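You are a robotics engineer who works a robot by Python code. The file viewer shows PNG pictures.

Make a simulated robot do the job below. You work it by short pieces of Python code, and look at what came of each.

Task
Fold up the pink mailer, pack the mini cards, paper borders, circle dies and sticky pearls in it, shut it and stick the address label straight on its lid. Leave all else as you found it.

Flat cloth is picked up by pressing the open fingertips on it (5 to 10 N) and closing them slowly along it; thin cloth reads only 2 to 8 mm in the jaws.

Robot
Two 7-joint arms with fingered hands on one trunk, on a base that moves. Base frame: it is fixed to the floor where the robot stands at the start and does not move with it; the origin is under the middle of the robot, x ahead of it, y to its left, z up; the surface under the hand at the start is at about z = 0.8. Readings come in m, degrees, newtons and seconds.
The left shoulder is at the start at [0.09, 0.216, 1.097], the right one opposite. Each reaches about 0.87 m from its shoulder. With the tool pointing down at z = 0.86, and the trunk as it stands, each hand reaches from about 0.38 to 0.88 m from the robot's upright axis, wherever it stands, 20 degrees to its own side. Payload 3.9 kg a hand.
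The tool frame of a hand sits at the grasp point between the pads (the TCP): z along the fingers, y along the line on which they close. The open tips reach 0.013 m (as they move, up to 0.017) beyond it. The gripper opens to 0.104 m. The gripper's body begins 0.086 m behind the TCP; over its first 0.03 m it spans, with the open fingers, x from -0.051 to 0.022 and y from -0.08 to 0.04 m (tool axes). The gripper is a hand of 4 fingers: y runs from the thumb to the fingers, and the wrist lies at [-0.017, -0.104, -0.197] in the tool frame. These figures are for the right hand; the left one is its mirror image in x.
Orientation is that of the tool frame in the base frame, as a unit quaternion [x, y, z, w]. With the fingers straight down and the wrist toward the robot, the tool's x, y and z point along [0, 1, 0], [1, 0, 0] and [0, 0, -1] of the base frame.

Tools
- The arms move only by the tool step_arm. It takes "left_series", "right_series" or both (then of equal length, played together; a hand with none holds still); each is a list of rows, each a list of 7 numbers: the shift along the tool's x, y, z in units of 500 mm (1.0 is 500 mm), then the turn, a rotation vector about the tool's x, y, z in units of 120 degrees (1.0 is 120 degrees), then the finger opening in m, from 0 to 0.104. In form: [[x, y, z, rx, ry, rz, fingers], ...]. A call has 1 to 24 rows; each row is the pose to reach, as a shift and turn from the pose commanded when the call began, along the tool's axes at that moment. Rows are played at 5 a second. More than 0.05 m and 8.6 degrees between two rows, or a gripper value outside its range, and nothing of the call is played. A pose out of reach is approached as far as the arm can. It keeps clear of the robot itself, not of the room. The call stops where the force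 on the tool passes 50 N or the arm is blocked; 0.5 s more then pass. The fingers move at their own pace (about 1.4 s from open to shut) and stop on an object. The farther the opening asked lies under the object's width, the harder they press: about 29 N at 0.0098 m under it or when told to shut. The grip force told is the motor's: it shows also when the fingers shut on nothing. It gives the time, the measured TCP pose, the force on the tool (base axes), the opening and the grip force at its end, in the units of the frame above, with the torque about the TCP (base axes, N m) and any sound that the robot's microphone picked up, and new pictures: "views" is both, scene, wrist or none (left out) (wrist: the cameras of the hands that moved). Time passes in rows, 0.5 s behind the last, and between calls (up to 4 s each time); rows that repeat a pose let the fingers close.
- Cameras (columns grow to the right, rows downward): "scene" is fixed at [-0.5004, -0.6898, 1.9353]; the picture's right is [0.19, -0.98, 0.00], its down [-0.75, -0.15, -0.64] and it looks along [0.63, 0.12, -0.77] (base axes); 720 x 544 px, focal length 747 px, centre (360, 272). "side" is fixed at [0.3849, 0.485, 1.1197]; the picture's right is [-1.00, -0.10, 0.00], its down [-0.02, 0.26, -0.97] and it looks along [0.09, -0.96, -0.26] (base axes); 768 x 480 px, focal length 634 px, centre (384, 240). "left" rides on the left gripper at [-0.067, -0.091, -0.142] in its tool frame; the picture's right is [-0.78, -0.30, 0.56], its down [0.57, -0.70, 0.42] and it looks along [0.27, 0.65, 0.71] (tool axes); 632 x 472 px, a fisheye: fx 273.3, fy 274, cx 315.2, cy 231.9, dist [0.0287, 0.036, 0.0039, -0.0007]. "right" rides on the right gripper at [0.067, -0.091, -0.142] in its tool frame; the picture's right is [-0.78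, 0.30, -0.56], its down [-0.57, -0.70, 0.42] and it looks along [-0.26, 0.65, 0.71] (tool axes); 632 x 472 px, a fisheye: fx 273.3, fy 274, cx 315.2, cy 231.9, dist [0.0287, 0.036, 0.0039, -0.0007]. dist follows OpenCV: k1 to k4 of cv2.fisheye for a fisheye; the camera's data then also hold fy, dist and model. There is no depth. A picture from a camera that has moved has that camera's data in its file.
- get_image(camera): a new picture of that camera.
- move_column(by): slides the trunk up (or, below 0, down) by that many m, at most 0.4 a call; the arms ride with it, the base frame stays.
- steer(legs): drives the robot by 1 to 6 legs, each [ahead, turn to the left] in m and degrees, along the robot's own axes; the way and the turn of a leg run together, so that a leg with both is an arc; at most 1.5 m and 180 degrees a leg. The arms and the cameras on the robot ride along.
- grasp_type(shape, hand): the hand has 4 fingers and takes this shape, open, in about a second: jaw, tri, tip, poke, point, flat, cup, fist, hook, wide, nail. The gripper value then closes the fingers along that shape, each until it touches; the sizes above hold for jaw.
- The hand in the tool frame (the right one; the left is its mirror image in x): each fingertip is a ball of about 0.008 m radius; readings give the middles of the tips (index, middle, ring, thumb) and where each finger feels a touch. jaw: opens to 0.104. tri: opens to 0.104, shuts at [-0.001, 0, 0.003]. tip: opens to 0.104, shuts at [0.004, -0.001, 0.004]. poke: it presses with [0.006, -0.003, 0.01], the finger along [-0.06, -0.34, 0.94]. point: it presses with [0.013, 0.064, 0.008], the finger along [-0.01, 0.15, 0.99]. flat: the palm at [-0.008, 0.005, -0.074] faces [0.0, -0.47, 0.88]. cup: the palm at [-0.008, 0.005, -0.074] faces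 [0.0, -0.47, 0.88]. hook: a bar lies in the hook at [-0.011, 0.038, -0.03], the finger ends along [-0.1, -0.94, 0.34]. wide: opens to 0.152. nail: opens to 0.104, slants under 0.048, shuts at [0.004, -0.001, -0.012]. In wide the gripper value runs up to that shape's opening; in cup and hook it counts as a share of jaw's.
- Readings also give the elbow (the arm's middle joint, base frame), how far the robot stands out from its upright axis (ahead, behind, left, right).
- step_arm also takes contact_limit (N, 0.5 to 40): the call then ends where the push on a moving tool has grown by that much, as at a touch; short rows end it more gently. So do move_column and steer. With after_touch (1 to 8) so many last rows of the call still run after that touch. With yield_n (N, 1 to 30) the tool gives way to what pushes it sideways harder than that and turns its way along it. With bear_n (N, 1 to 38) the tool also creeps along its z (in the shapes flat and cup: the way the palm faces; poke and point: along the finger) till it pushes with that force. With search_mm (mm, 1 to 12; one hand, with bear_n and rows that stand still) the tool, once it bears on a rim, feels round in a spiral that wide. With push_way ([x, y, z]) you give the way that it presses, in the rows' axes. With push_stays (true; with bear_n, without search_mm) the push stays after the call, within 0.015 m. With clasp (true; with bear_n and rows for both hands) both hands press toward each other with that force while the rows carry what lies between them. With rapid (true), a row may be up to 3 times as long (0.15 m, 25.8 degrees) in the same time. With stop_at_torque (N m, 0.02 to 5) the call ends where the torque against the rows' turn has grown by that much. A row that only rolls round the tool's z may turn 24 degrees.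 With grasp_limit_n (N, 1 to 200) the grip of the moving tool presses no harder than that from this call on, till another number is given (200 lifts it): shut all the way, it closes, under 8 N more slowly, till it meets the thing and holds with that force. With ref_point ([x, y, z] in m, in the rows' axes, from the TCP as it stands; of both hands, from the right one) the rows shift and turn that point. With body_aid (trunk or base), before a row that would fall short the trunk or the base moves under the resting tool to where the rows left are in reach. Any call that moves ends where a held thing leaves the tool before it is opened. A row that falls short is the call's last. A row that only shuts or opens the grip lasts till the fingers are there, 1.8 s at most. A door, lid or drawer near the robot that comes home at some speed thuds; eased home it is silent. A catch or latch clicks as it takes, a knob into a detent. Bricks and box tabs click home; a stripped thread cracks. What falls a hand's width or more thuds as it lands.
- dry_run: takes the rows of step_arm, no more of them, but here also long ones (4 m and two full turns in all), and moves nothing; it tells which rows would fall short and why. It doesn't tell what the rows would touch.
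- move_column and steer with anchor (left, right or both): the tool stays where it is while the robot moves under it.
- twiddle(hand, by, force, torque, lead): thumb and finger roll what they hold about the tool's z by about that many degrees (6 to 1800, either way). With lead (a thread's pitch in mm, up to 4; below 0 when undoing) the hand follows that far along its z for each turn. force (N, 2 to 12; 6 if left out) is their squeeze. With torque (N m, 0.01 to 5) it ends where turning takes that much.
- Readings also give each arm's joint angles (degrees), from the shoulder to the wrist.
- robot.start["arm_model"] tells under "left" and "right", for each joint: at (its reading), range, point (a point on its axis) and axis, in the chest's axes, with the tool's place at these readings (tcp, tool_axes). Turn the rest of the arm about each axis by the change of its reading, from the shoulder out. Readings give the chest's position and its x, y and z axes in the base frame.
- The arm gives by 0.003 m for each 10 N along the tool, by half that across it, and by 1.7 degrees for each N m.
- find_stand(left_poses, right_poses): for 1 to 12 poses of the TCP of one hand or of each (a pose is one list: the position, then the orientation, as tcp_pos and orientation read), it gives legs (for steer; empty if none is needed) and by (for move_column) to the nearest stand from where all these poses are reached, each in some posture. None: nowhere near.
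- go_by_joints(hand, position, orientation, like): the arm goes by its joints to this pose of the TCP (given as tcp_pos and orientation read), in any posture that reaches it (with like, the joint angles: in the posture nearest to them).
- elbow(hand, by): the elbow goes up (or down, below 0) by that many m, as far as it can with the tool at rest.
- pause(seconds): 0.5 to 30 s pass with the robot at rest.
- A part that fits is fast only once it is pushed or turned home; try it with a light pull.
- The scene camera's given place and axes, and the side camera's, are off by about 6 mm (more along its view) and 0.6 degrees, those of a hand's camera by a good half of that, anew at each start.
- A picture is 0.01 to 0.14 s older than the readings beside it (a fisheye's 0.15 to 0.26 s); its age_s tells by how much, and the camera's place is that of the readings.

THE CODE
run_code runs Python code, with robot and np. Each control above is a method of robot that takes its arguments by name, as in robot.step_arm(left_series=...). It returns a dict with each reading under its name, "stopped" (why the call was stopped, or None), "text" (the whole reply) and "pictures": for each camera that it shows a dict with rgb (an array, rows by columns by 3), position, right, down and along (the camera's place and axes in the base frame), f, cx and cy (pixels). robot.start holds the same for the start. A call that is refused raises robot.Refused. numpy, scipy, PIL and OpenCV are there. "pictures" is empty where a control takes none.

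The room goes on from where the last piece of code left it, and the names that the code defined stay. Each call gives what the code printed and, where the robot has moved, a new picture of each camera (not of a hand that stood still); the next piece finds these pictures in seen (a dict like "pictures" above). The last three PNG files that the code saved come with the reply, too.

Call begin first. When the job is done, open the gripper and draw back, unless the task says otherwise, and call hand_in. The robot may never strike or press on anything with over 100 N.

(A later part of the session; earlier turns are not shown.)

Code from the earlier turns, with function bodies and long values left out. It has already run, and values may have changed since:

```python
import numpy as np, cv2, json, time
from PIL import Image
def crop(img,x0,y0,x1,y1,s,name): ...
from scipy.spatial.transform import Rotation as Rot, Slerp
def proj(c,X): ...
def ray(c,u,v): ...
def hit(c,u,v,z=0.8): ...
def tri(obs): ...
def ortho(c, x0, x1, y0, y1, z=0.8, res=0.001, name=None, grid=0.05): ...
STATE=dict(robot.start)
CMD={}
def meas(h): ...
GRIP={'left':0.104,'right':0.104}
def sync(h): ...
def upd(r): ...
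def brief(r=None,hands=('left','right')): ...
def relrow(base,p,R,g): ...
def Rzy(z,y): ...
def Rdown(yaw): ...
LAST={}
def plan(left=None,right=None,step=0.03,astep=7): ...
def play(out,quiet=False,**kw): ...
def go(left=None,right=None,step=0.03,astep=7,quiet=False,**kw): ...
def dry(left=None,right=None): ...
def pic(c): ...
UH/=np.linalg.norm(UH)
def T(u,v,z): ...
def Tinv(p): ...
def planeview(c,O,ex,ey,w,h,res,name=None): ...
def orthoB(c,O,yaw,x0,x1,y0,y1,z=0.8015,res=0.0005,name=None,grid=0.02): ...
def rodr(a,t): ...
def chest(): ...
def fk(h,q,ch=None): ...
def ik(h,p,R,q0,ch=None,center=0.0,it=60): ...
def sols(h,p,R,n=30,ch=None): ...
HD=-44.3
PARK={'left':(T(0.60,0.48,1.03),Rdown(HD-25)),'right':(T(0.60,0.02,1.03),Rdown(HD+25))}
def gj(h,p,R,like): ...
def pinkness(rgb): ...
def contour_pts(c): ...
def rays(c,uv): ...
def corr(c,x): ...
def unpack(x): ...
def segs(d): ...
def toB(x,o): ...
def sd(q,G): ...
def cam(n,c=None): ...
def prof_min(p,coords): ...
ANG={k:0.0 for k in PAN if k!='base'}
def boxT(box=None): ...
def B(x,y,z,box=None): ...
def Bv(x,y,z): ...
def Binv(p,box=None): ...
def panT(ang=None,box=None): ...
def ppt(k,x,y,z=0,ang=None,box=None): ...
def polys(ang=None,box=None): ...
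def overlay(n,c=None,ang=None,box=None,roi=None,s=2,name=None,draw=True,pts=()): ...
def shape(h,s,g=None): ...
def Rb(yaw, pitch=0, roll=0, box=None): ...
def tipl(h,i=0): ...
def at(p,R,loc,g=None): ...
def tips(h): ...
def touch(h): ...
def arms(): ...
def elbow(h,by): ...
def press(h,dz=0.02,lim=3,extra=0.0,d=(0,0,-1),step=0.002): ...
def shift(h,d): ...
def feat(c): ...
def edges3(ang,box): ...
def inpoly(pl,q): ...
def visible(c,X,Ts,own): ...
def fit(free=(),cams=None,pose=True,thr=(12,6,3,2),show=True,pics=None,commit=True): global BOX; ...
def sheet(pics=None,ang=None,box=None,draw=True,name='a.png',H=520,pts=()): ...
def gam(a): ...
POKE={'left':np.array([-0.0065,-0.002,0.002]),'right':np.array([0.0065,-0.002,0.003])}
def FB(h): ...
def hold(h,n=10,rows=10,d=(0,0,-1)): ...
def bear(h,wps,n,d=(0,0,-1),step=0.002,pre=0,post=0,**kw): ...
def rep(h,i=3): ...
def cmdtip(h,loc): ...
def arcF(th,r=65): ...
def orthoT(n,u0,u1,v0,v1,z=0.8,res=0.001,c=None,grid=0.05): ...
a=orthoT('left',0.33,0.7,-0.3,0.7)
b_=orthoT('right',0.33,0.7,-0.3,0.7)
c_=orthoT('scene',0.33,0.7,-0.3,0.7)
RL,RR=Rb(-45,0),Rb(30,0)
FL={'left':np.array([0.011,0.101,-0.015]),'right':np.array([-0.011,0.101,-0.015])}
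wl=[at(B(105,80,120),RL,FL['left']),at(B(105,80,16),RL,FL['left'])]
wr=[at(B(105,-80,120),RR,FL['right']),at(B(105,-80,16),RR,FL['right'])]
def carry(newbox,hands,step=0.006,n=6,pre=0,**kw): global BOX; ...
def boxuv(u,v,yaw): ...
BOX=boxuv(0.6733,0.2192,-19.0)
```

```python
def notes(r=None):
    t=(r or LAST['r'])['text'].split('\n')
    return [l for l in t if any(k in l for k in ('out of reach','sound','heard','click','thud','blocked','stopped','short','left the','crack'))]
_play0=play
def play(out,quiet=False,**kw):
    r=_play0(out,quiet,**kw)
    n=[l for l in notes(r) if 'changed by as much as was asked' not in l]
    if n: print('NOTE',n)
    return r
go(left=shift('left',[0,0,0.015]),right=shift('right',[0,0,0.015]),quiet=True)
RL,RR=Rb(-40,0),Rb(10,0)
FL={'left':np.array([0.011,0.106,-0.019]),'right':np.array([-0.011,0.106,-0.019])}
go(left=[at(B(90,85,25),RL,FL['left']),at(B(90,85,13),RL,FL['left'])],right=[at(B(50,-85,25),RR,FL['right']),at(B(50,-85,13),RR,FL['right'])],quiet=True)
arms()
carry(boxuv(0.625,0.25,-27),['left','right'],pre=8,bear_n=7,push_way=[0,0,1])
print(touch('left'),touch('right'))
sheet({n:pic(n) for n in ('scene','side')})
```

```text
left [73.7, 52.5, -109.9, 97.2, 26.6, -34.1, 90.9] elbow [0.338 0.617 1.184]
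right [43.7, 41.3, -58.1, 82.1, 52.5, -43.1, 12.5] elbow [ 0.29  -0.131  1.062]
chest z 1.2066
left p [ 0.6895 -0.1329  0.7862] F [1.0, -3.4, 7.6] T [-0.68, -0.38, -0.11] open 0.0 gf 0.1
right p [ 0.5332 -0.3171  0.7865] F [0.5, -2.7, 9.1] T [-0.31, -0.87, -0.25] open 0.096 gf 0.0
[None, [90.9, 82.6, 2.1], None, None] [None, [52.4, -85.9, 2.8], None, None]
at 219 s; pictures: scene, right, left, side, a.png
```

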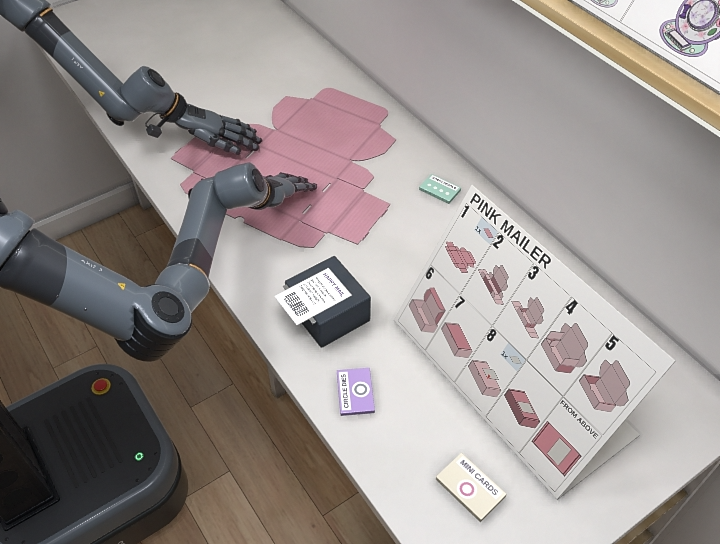

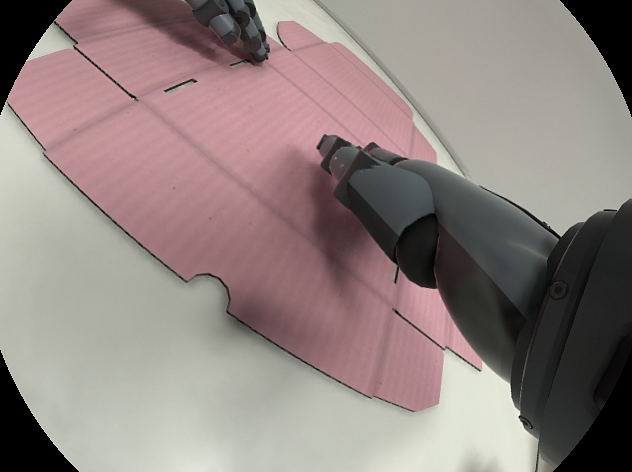

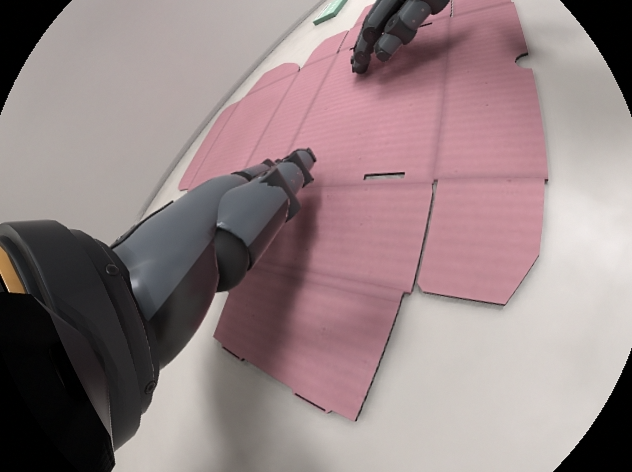

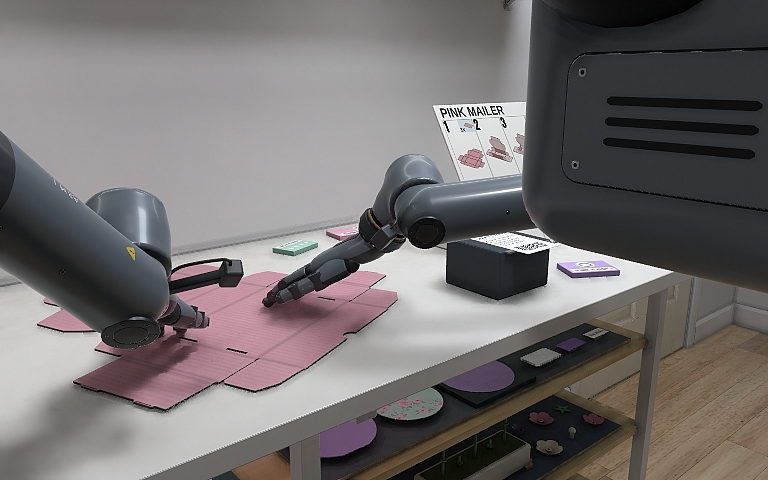

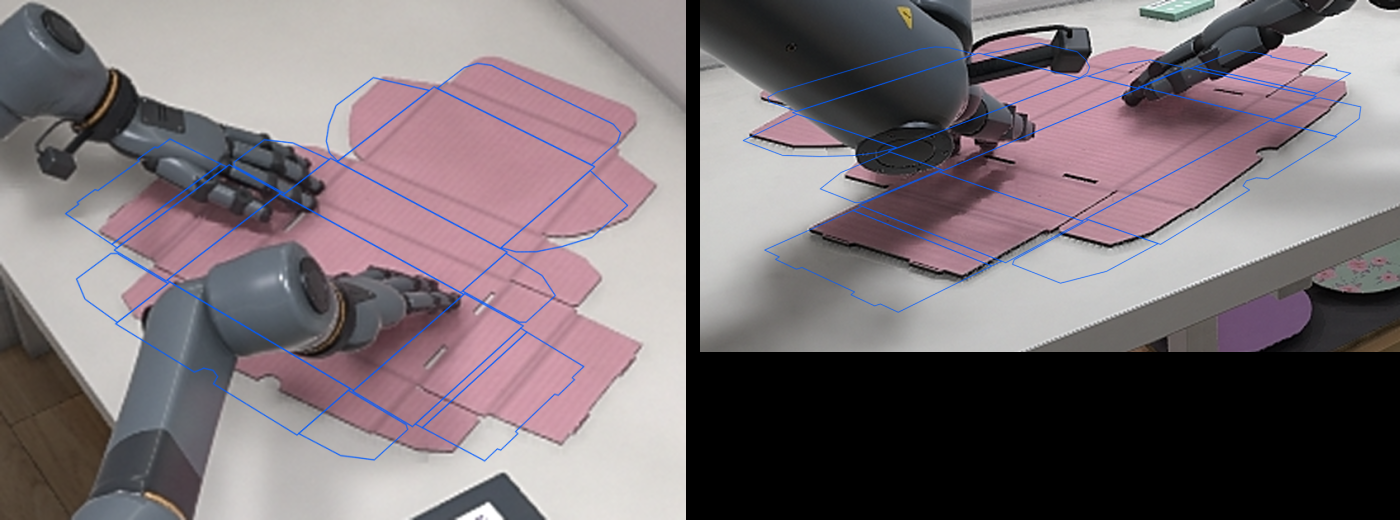

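```python
go(left=shift('left',[0,0,0.08]),right=shift('right',[0,0,0.08]),quiet=True)
go(left=PARK['left'],right=PARK['right'],quiet=True)
shape('left','point');shape('right','point')
BOX=boxuv(0.661,0.227,-21.5)
fit(show=False,thr=(20,12,6,3,2))
go(left=[(None,None,0.104)]*3,right=[(None,None,0.104)]*3,quiet=True);print(STATE['left_fingertips'],STATE['right_fingertips'])
PT={'left':tipl('left'),'right':tipl('right')}
RL,RR=Rb(-25,5),Rb(-10,8)
wl=[at(B(85,215,100),RL,PT['left']),at(B(85,215,14),RL,PT['left'])];wr=[at(B(85,-215,100),RR,PT['right']),at(B(85,-215,14),RR,PT['right'])]
t=dry(left=wl,right=wr)['text'];print(t[:200])
if t.startswith('every'):
    go(left=wl,right=wr,quiet=True);arms();print(tips('left'),tips('right'))
```

```text
left point [[-0.0134, 0.0667, -0.0027], [0.0111, -0.0074, -0.0547], [0.0292, -0.0098, -0.0585], [-0.0217, 0.0323, -0.0274]] 0.0
right point [[0.0126, 0.0636, -0.0013], [-0.011, -0.0084, -0.0507], [-0.0299, -0.0101, -0.0568], [0.0205, 0.0316, -0.0256]] 0.0
fit rms 0.54 inl [(426, 700), (453, 700), (174, 700), (445, 700)] box u,v [0.6571 0.2253] yaw -21.0 d [-4.   1.5  0.5] {}
[[-0.0129, 0.0633, 0.0004], [0.0109, -0.0072, -0.0553], [0.0302, -0.01, -0.0603], [-0.0187, 0.0299, -0.0263]] [[0.0139, 0.0634, -0.0002], [-0.0111, -0.0065, -0.056], [-0.0293, -0.0097, -0.0616], [0.0181, 0.029, -0.0265]]
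every row is in reach
left fingertips at the last pose, as now bent (base frame): [[0.784, -0.125, 0.808], [0.75, -0.056, 0.86], [0.761, -0.04, 0.865], [0.755, -0.104, 0.832]]
right fingertips at the 
left [73.4, 70.3, -116.4, 106.8, 10.0, -35.3, 109.3] elbow [0.282 0.684 1.219]
right [46.2, 32.9, -50.7, 59.1, 41.5, -35.6, 23.6] elbow [ 0.306 -0.092  1.053]
chest z 1.2048
[[ 85.  218.4   8.4]
 [ 28.3 270.7  60.2]
 [ 33.6 289.5  65.2]
 [ 50.9 227.7  33.1]] [[  83.1 -215.1    4. ]
 [   4.  -226.1   51. ]
 [  -2.9 -243.4   56.2]
 [  47.1 -203.8   26. ]]
at 229 s; pictures: scene, right, left, side
```

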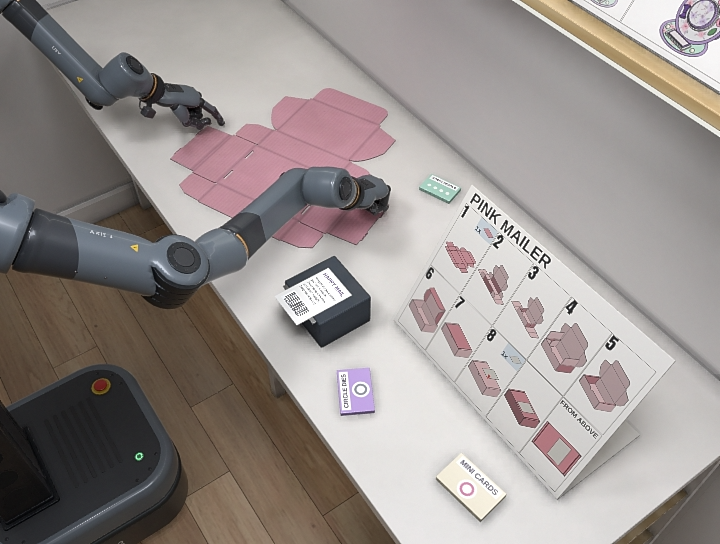

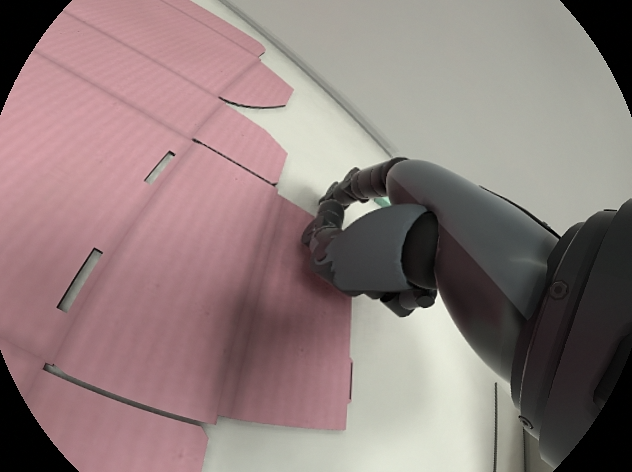

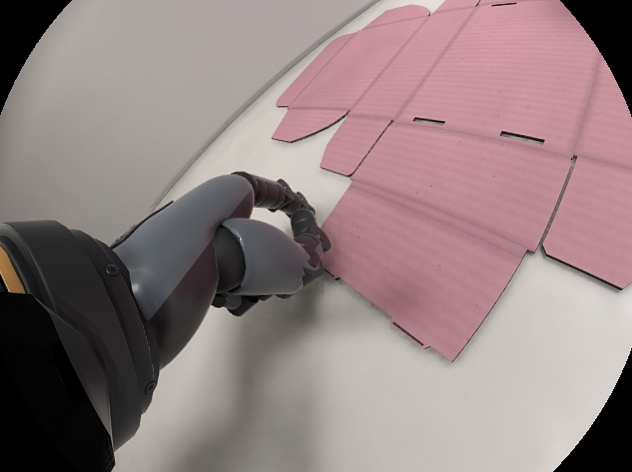

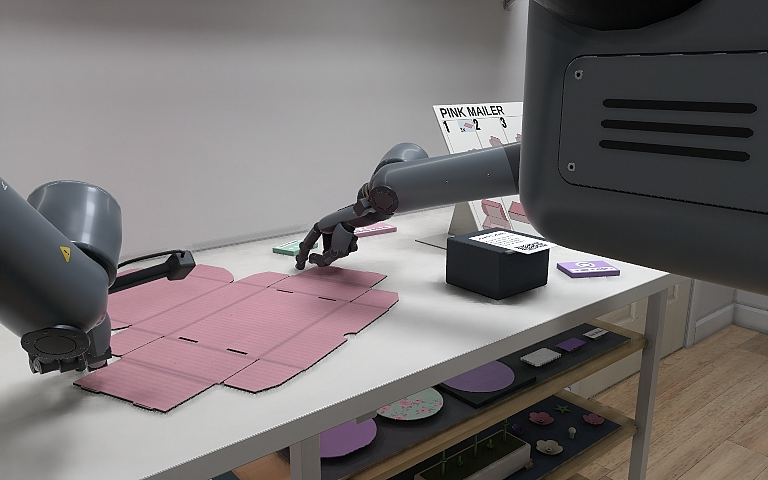

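```python
brief();print(touch('left'),touch('right'))
for h in('left','right'): print(h,(meas(h)[0]-CMD[h][0])*1000,np.degrees((CMD[h][1].inv()*meas(h)[1]).as_rotvec()))
def play(out,quiet=False,**kw):
    r=_play0(out,quiet,**kw)
    n=[l for l in notes(r) if 'changed by as much as was asked' not in l]
    if n: print('NOTE',n)
    for h in out:
        if r.get(h+'_touch') is None and np.linalg.norm(r[h+'_contact_force'])<1.8:
            p,R=meas(h);e=p-CMD[h][0];k=0.85 if np.linalg.norm(e)>0.0025 else 0.35
            CMD[h]=(CMD[h][0]+k*e,CMD[h][1]*Rot.from_rotvec(0.5*(CMD[h][1].inv()*R).as_rotvec()))
    return r
go(left=shift('left',[0,0,0.015]),right=shift('right',[0,0,0.015]))
for h in('left','right'): print(h,(meas(h)[0]-CMD[h][0])*1000,tips(h)[0])
```

```text
left p [ 0.7508 -0.07    0.8053] F [-0.4, -0.2, 0.4] T [0.04, -0.01, 0.0] open 0.0959 gf 0.1
right p [ 0.5671 -0.5074  0.7962] F [0.1, -0.6, 2.8] T [-0.05, -0.22, 0.0] open 0.0959 gf 0.1
None [[83.1, -214.6, -1.5], None, None, None]
left [ 1.1755  3.3055 -3.5815] [1.7426 0.4148 0.0283]
right [-1.6725  1.1393 -8.7784] [ 1.1145  0.0879 -0.3878]
left p [ 0.749  -0.0712  0.8208] F [-0.2, -0.1, 0.1] T [-0.03, -0.02, -0.02] open 0.0959 gf 0.1
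right p [ 0.568  -0.5067  0.811 ] F [0.5, -0.2, -0.7] T [0.0, 0.02, 0.01] open 0.0959 gf 0.0
left [-0.0937  0.3158 -0.4622] [ 83.8 216.7  23.9]
right [-0.1159  0.2759 -1.3468] [  81.3 -213.3   17.7]
at 230 s; pictures: scene, right, left, side
```

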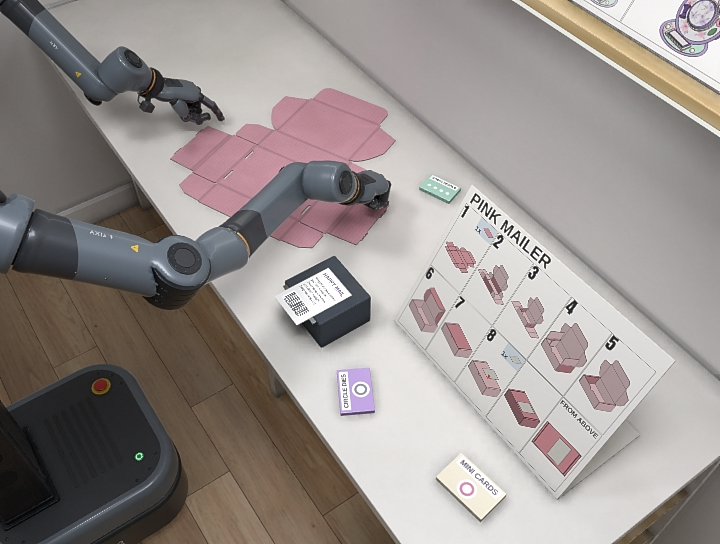

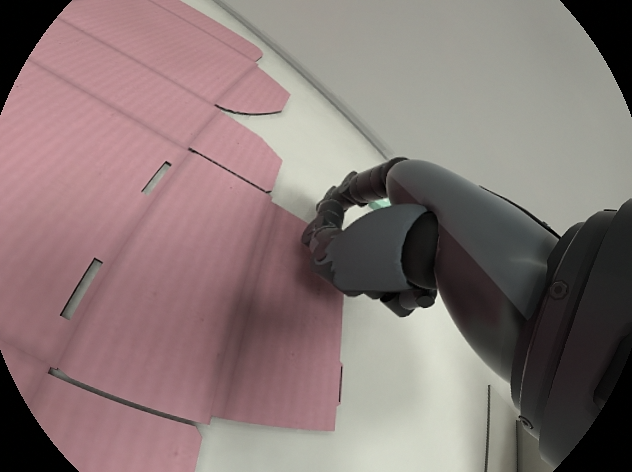

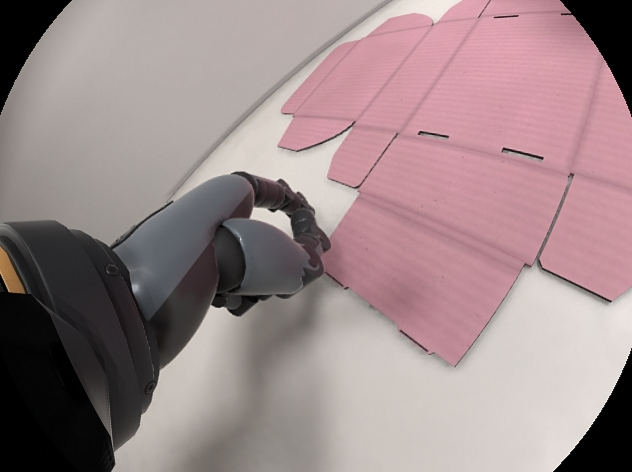

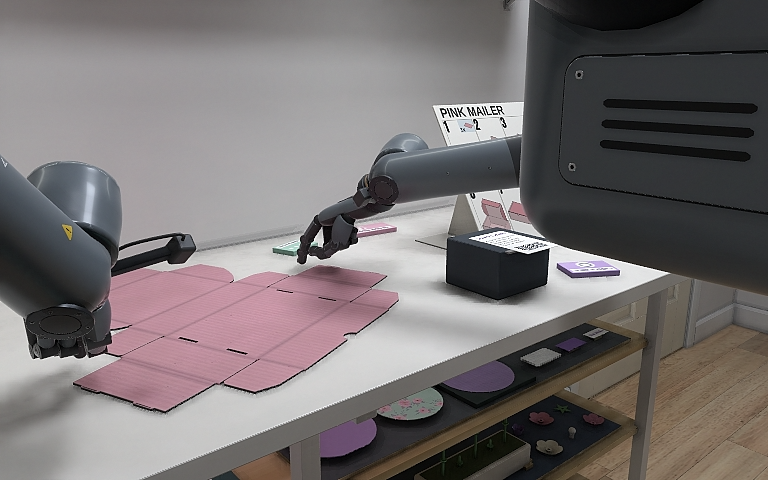

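```python
go(left=at(B(80,215,9),CMD['left'][1],PT['left']),right=at(B(80,-215,9),CMD['right'][1],PT['right']),step=0.005,quiet=True)
out=plan(left=shift('left',Bv(-0.007,0,0)),right=shift('right',Bv(-0.007,0,0)),step=0.002)
for h in out: out[h]=[(CMD[h][0],CMD[h][1],GRIP[h])]*8+out[h]
play(out,bear_n=3,push_way=[0,0,1],quiet=True);rep('left',0);rep('right',0)
carry(boxuv(0.59,0.235,-33),['left','right'],n=3,bear_n=3,push_way=[0,0,1]);rep('left',0);rep('right',0)
fit(thr=(12,6,3,2),cams=['scene','side','left','right'])
```

```text
left tip [ 75.  216.2   5.4] F [ 0.8 -0.1  3.6] touch [[73.8, 216.0, -1.3], None, None, None] open 0.0003 
right tip [  76.7 -216.3    4.8] F [ 0.3 -0.6  2.8] touch [[77.3, -216.0, 0.3], None, None, None] open 0.0 
left p [ 0.7421 -0.0431  0.8027] F [0.3, -2.1, 3.2] T [-0.22, -0.05, 0.0] open 0.0959 gf 0.0
right p [ 0.4769 -0.4331  0.7996] F [2.6, -1.6, 3.6] T [-0.15, -0.23, -0.07] open 0.0 gf 0.1
left tip [ 72.8 215.1   6.6] F [ 1.4 -1.6  3.2] touch [[72.5, 215.5, 1.0], None, None, None] open 0.0959 
right tip [  75.2 -215.2    6.8] F [3.1 0.1 3.6] touch [[74.2, -216.4, 1.7], None, None, None] open 0.0 
fit rms 0.88 inl [(189, 700), (496, 700), (507, 700), (450, 700)] box u,v [0.5942 0.2273] yaw -32.6 d [-2.4 -8.5  0.4] {}
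at 239 s; pictures: scene, right, left, side, a.png
```

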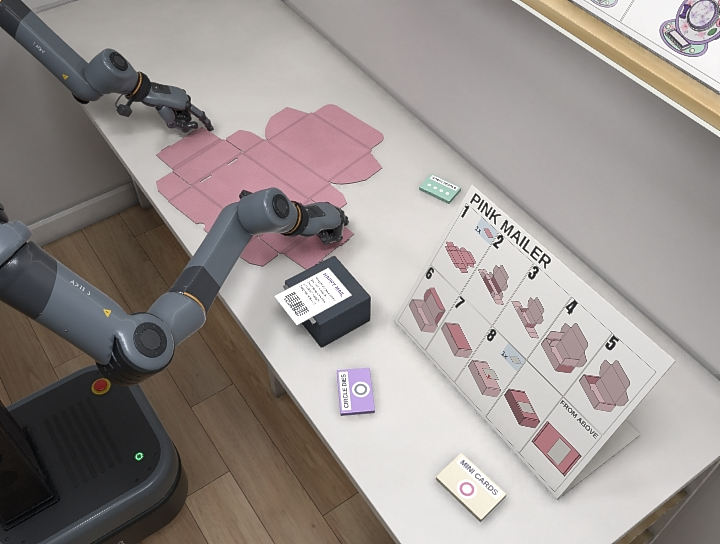

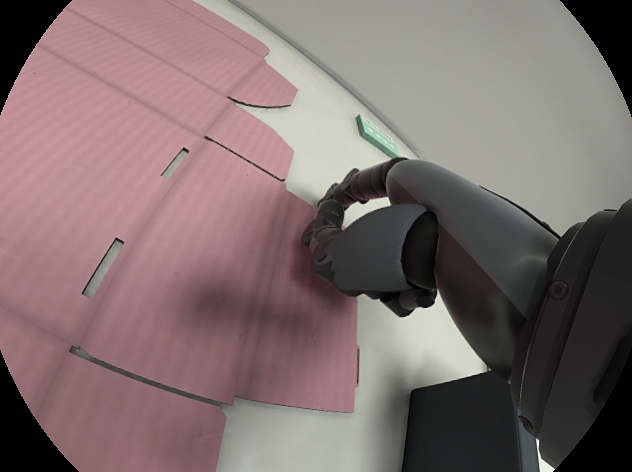

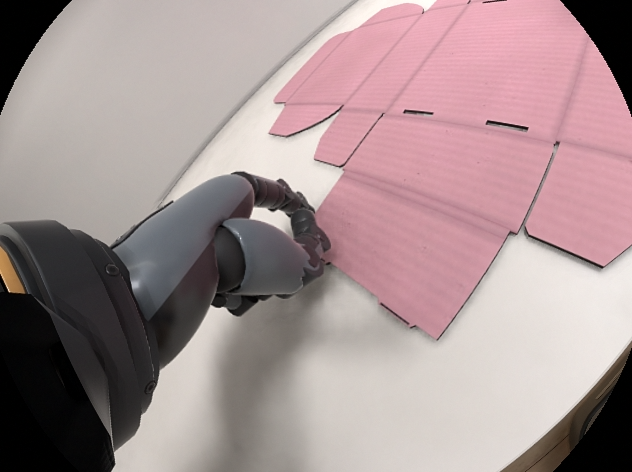

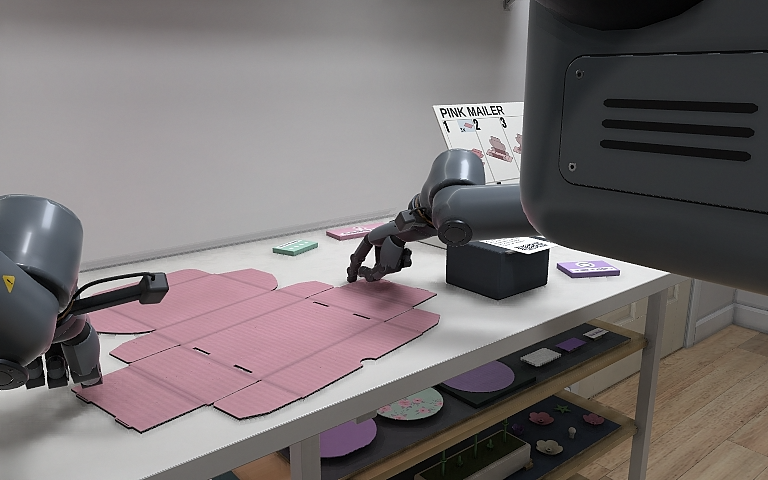

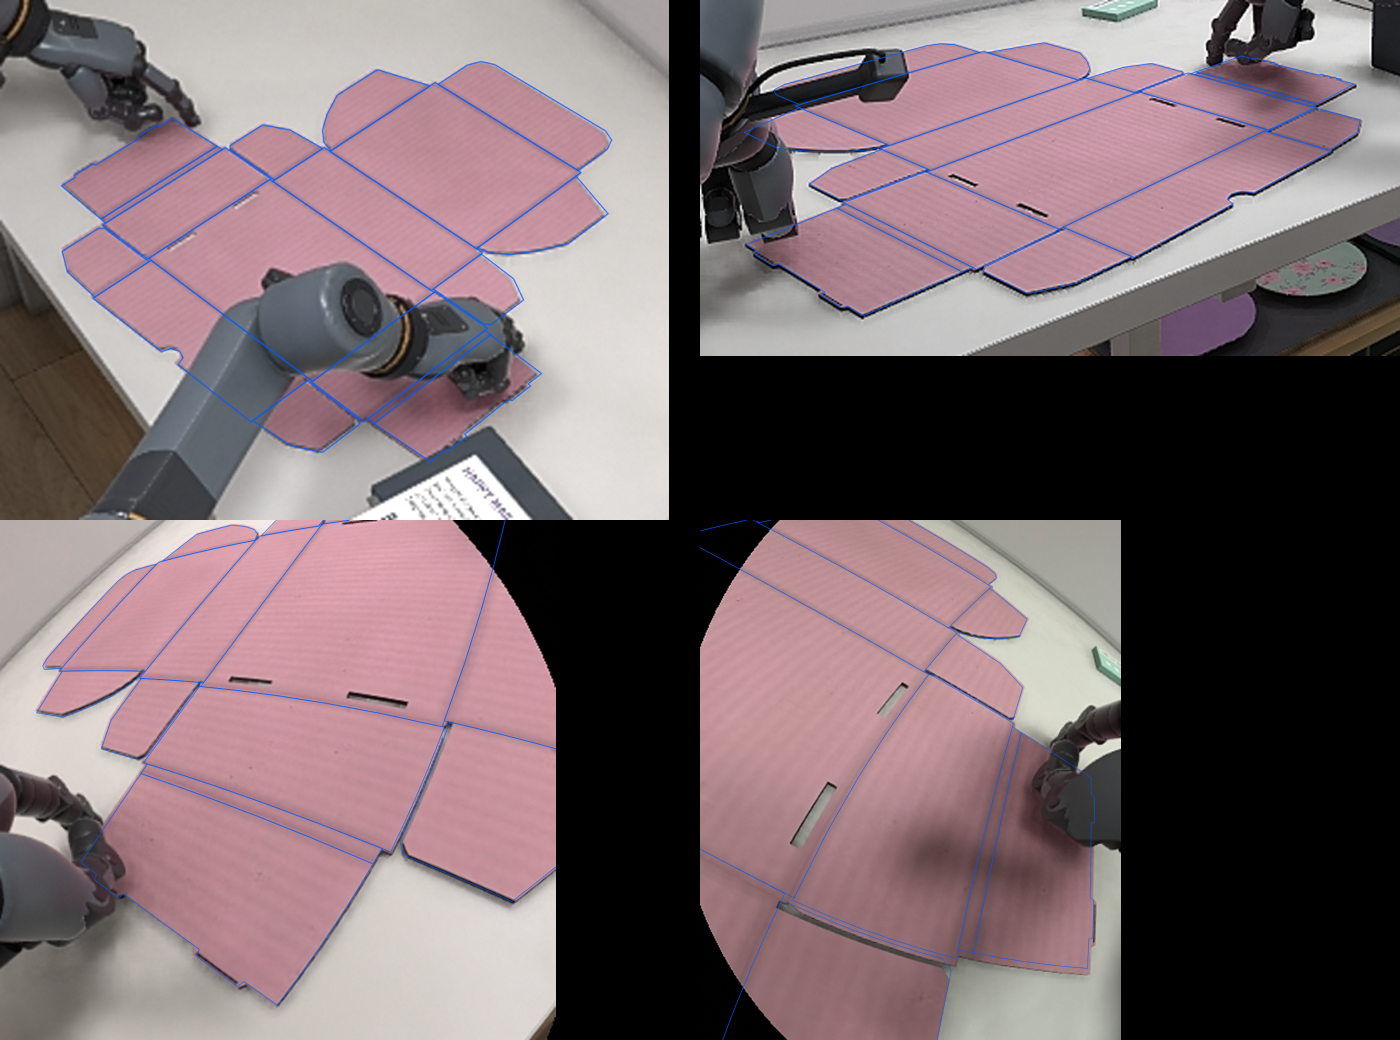

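```python
carry(boxuv(0.513,0.235,-44.3),['left','right'],n=3,bear_n=3,push_way=[0,0,1]);rep('left',0);rep('right',0);arms()
go(left=shift('left',[0,0,0.02]),right=shift('right',[0,0,0.02]),quiet=True)
PARK={'left':(T(0.56,0.48,1.0),Rdown(HD-25)),'right':(T(0.56,0.04,1.0),Rdown(HD+25))}
go(left=[shift('left',[0,0,0.08]),PARK['left']],right=[shift('right',[0,0,0.10]),PARK['right']],quiet=True)
fit(thr=(12,6,3,2),show=False)
```

```text
left p [ 0.729  -0.0174  0.8015] F [0.9, -0.5, 2.8] T [-0.19, -0.01, 0.04] open 0.0959 gf 0.0
right p [ 0.3912 -0.3458  0.7969] F [1.8, -0.5, 4.1] T [-0.17, -0.2, 0.04] open 0.0 gf 0.2
left tip [ 71.4 224.    5.2] F [1.  0.3 2.8] touch [[72.0, 223.7, -0.5], None, None, None] open 0.0959 
right tip [  72.4 -206.5    4.4] F [1.6 0.9 4.1] touch [[72.7, -208.0, -1.6], None, None, None] open 0.0 
left [63.7, 82.0, -110.5, 107.4, -9.1, -12.5, 99.9] elbow [0.223 0.719 1.221]
right [2.1, 43.0, -39.0, 115.5, -5.8, -64.8, 65.6] elbow [ 0.104 -0.166  0.984]
chest z 1.2058
fit rms 0.81 inl [(422, 700), (432, 700), (155, 700), (439, 700)] box u,v [0.5099 0.235 ] yaw -44.7 d [-2.2  2.2 -0.4] {}
at 247 s; pictures: scene, right, left, side
```

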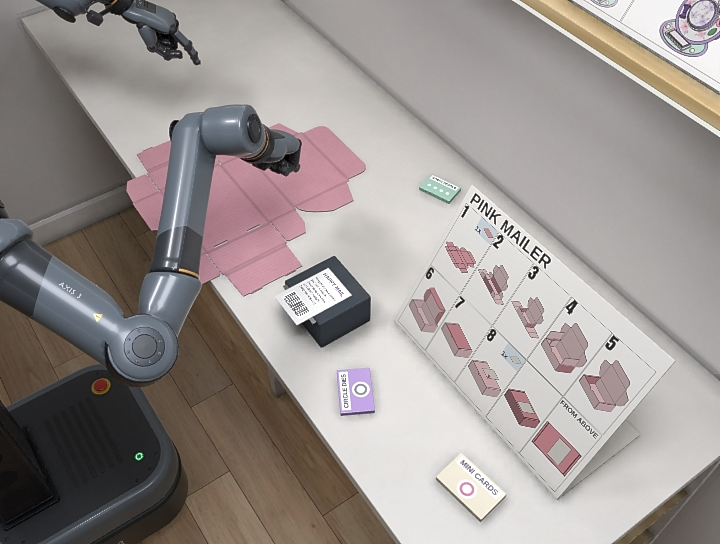

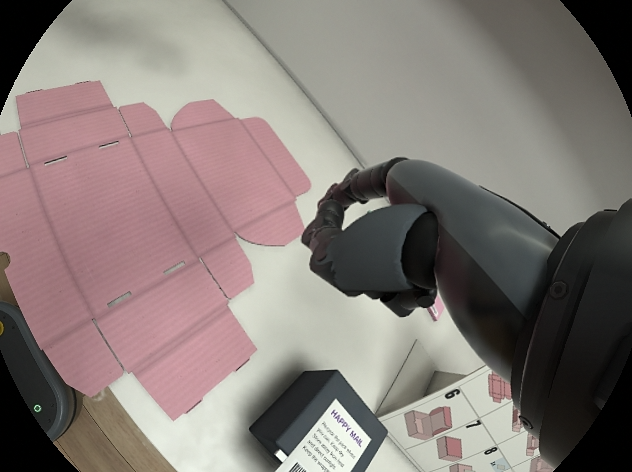

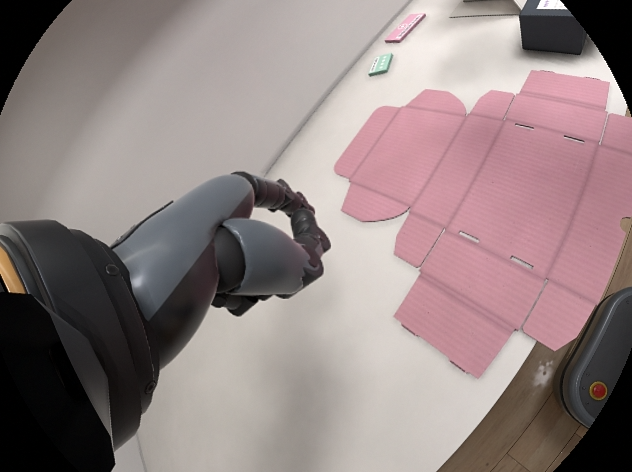

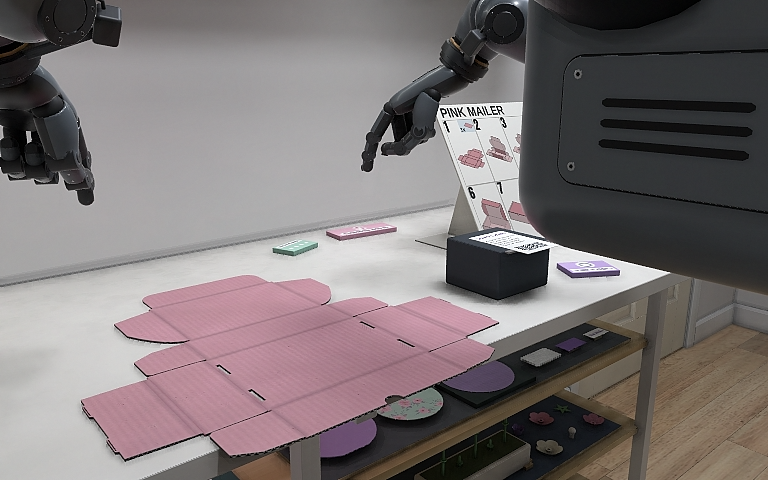

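```python
shape('left','poke');shape('right','nail',0.055)
go(right=[(None,None,0.055)]*2,quiet=True);TH=tipl('right',3);print(TH)
RL=Rb(-85,15);RR=Rb(10,25)
wl=[at(B(-5,65,110),RL,POKE['left']),at(B(-5,65,18),RL,POKE['left'])]
wr=[at(B(-120,-80,130),RR,TH),at(B(-165,-35,60),RR,TH),at(B(-165,-35,-14),RR,TH),at(B(-131,-35,-14),RR,TH)]
t=dry(right=wr)['text'];print(t[:300]);t2=dry(left=wl)['text'];print(t2[:100])
if t.startswith('every') and t2.startswith('every'):
    go(left=wl,quiet=True);press('left',0.016,3);hold('left',9)
    go(right=wr[:2],quiet=True);go(right=wr[2:],step=0.01,quiet=True);print(tips('right'));rep('right');arms()
```

```text
left poke [[-0.0059, -0.0084, 0.0002], [0.0119, -0.0034, -0.0435], [0.0296, -0.0072, -0.048], [-0.0183, 0.0013, -0.0343]] 0.0001
right nail [[0.0106, 0.0317, -0.0087], [-0.0116, -0.003, -0.0461], [-0.0302, -0.0077, -0.0541], [0.001, -0.034, -0.0091]] 0.0533
[ 0.0009 -0.0372 -0.0086]
every row is in reach
right fingertips at the last pose, as now bent (base frame): [[0.47, -0.15, 0.816], [0.417, -0.139, 0.836], [0.4, -0.151, 0.841], [0.411, -0.12, 0.788]]
every row is in reach
left fingertips at the last pose, as now bent (base frame): [[0.578, -0.129, 0
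left contact F [-0.2, -1.1, 0.5] tip [-5.2 74.8 10.8] touch [[-9.5, 70.6, 3.1], None, None, None]
hold left [-0.5  5.1 12.8] [-5.6 68.2 11.4] [[-9.9, 63.7, 3.1], None, None, None] None
[[ -67.4  -14.6   14.8]
 [-113.4  -44.1   34.6]
 [-117.8  -63.7   39.9]
 [-130.4  -34.4  -13.9]]
right tip [-130.4  -34.4  -13.9] F [-0.5 -0.5  0.6] touch None open 0.0548 
left [61.9, 59.8, -84.5, 100.4, 131.4, -28.6, -70.0] elbow [0.305 0.656 1.166]
right [-8.0, 32.6, -59.8, 114.7, -51.4, -52.6, 77.3] elbow [ 0.046 -0.119  0.95 ]
chest z 1.2072
at 267 s; pictures: scene, right, left, side
```

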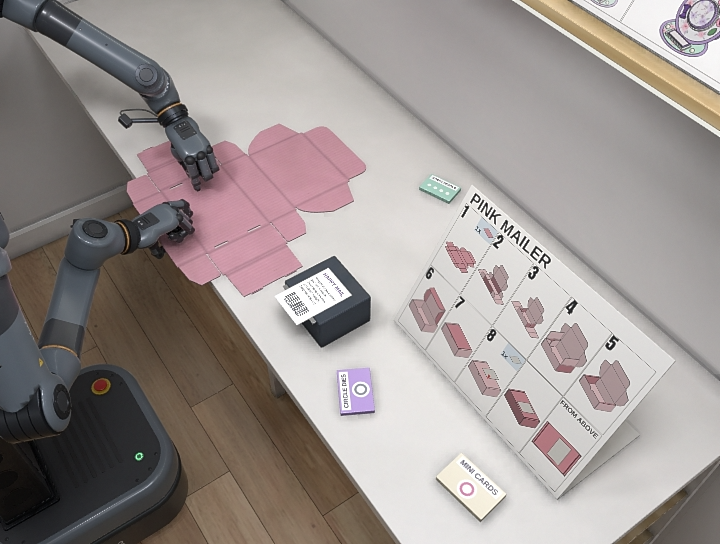

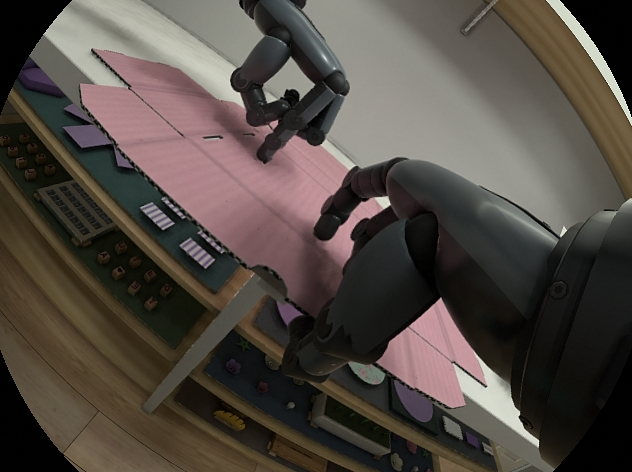

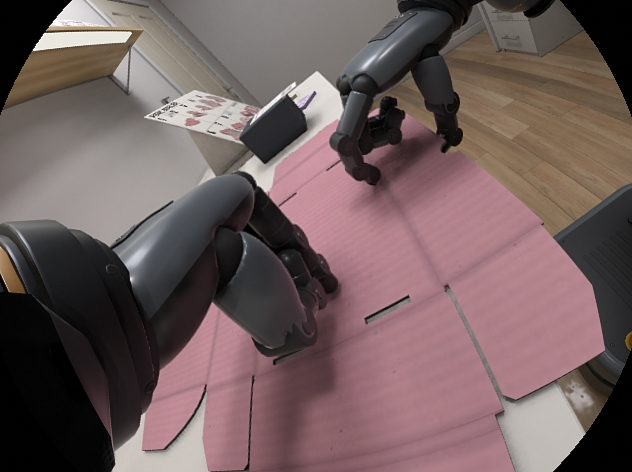

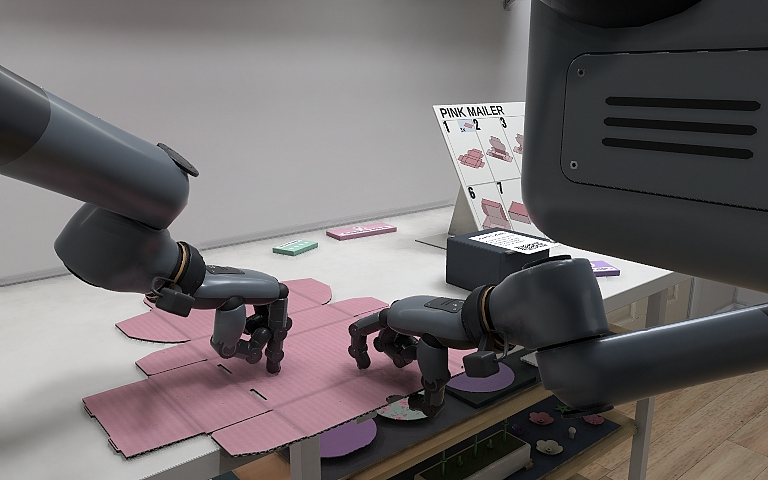

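```python
def arc(P0,d,th,r,off):
    t=np.radians(th);d=np.array([d[0],d[1],0.]);z=np.array([0,0,1.])
    return np.array(P0,float)+r*(np.cos(t)*d+np.sin(t)*z)+off*(np.sin(t)*d-np.cos(t)*z)
def fw(th,r=56,pitch=25): return at(B(*arc((-72,-35,1),(-1,0),th,r,9.5)),Rb(10,pitch),TH)
for seg in ((0,10,20),(30,40),(50,60)):
    go(right=[fw(t) for t in seg]+[fw(seg[-1])]*2,step=0.006,quiet=True);rep('right')
ANG['F']=58;fit(['F'],thr=(12,6,3,2),show=False)
go(right=[fw(t) for t in (45,30,15)],step=0.008,quiet=True);rep('right')
ANG['F']=30;fit(['F'],thr=(25,16,10,6,3,2))
```

```text
right tip [-126.6  -34.7    9.9] F [ 0.5 -1.2 -4.4] touch [None, None, None, [-126.2, -34.1, 14.8]] open 0.0554 
right tip [-122.4  -35.7   29.4] F [-1.1 -1.5 -4.5] touch [None, None, None, [-119.0, -34.9, 35.2]] open 0.055 
right tip [-108.4  -36.4   47.9] F [-3.  -2.8 -2.7] touch [None, None, None, [-102.9, -36.1, 52.1]] open 0.055 
fit rms 0.78 inl [(219, 700), (228, 664), (100, 700), (243, 700)] box u,v [0.5152 0.2338] yaw -42.8 d [ 2.9 -4.6  1.9] {'F': (49.9, 0.1)}
right tip [-127.3  -33.9    6. ] F [-0.7 -0.1  0.5] touch None open 0.0552 
fit rms 0.97 inl [(247, 700), (485, 700), (194, 700), (204, 700)] box u,v [0.5126 0.2313] yaw -42.2 d [-3.5  0.   0.6] {'F': (22.3, 0.1)}
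at 274 s; pictures: scene, right, side, a.png
```

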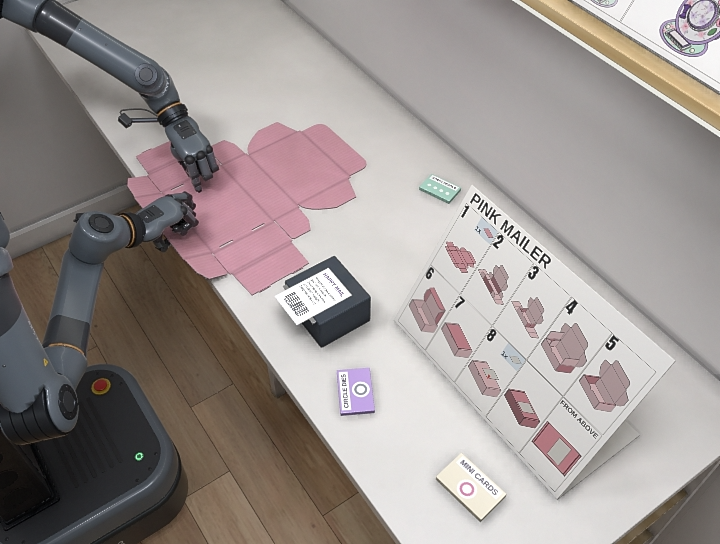

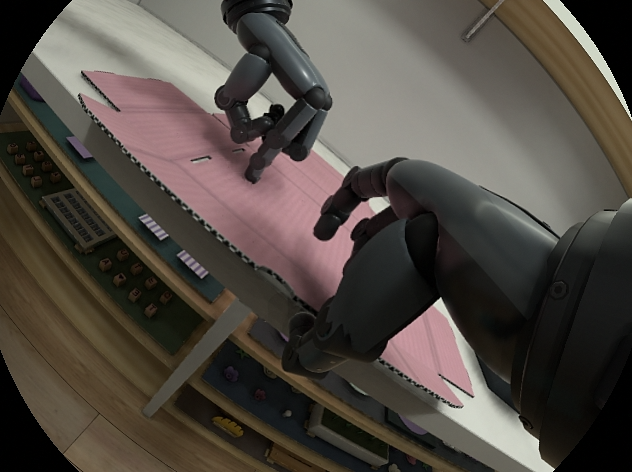

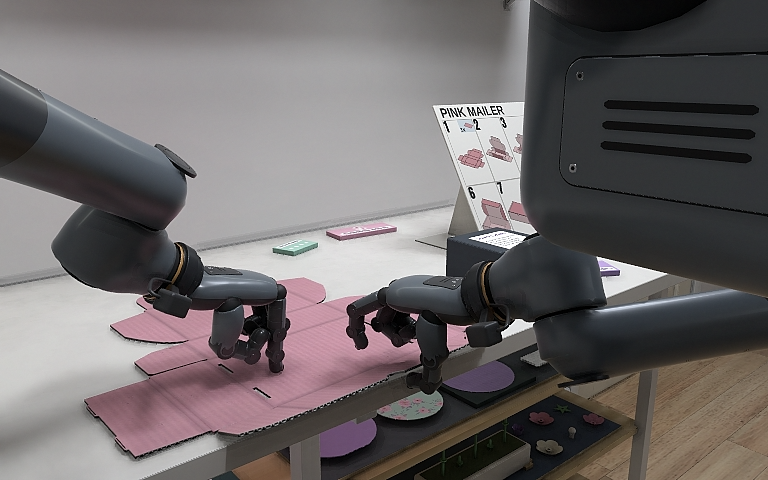

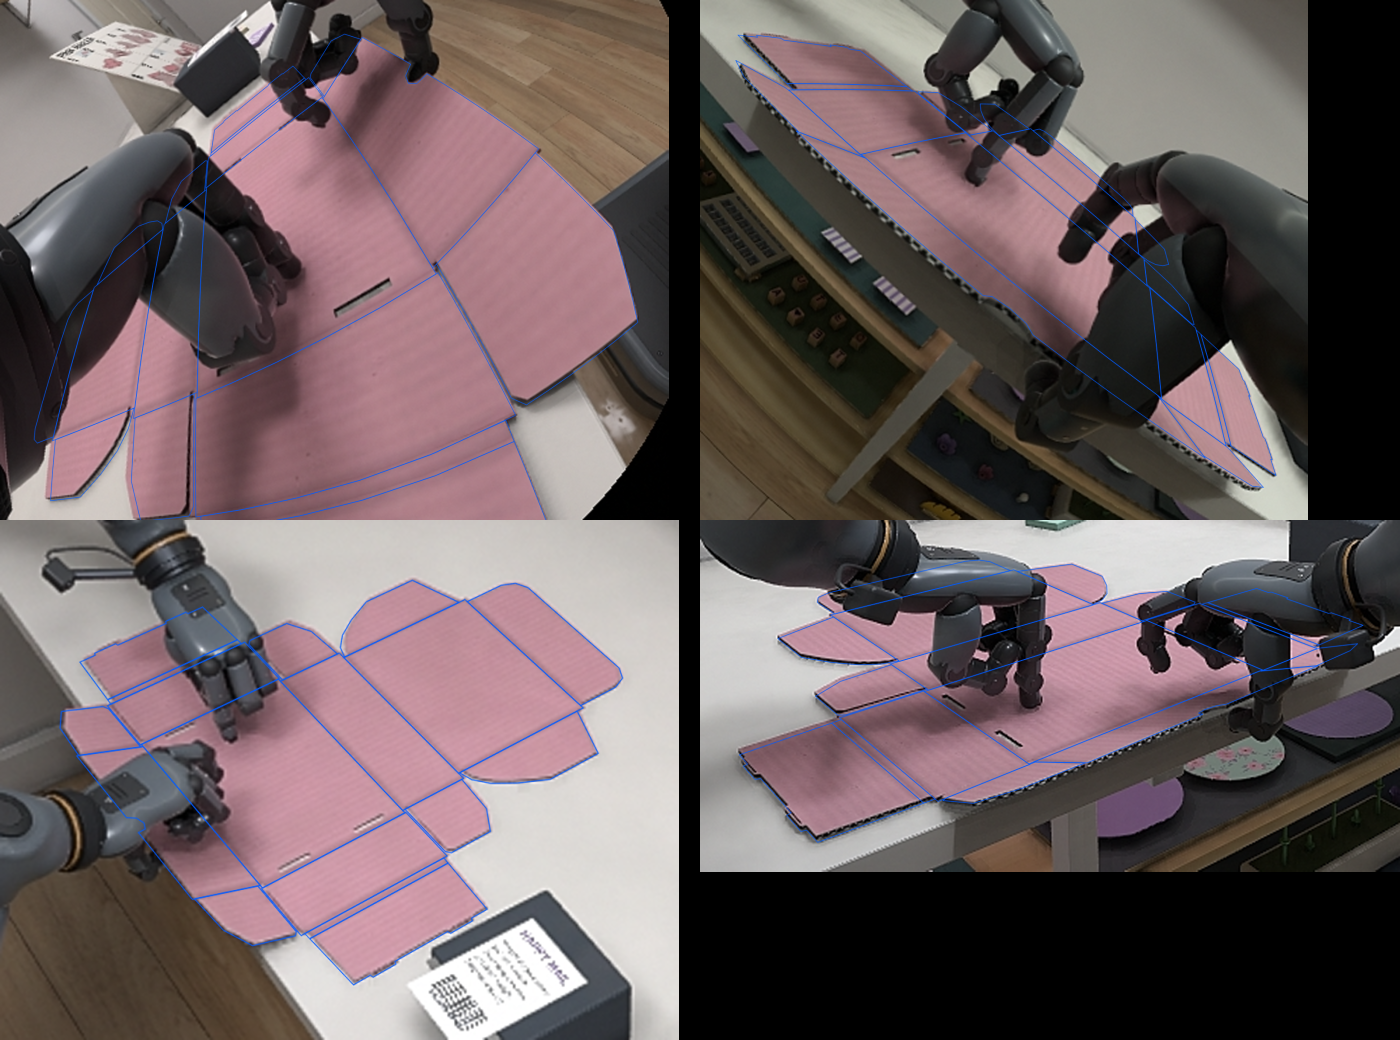

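```python
go(left=shift('left',[0,0,0.012]),quiet=True)
RL=Rb(-85,15)
go(left=at(B(14,55,17),RL,POKE['left']),quiet=True);press('left',0.014,3);hold('left',18)
def fw(th,r=55,y=-25,yaw=5):
    pitch=np.interp(th,[60,120],[25,5]); return at(B(*arc((-72,y,1),(-1,0),th,r,9.5)),Rb(yaw,pitch),TH)
go(right=fw(15),step=0.008,quiet=True)
for seg in ((30,45,60),(70,80,90),(100,110)):
    go(right=[fw(t,53) for t in seg]+[fw(seg[-1],53)]*2,step=0.006,quiet=True);rep('right')
ANG['F']=102;fit(['F'],thr=(16,10,6,3,2))
```

```text
left contact F [-0.6, 0.4, 0.2] tip [13.7 54.  10.6] touch [[10.4, 49.9, 2.2], None, None, None]
hold left [-3.3  2.8 18.5] [13.7 53.9 10.2] [[9.3, 48.7, 2.9], None, None, None] None
right tip [-104.3  -25.1   40.8] F [-2.8 -1.7 -5.1] touch [None, None, None, [-100.2, -24.8, 45.1]] open 0.0554 
right tip [-80.7 -25.   53.5] F [-4.3 -1.6 -2.2] touch [None, None, None, [-74.0, -24.3, 54.7]] open 0.0548 
right tip [-62.5 -25.   54.4] F [-3.9 -1.9 -0.8] touch [None, None, None, [-56.3, -27.7, 50.4]] open 0.0552 
fit rms 0.98 inl [(276, 700), (463, 700), (177, 700), (470, 700)] box u,v [0.5166 0.2288] yaw -40.2 d [ 1.1 -4.5  2. ] {'F': (103.7, 0.1)}
at 286 s; pictures: scene, right, left, side, a.png
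```

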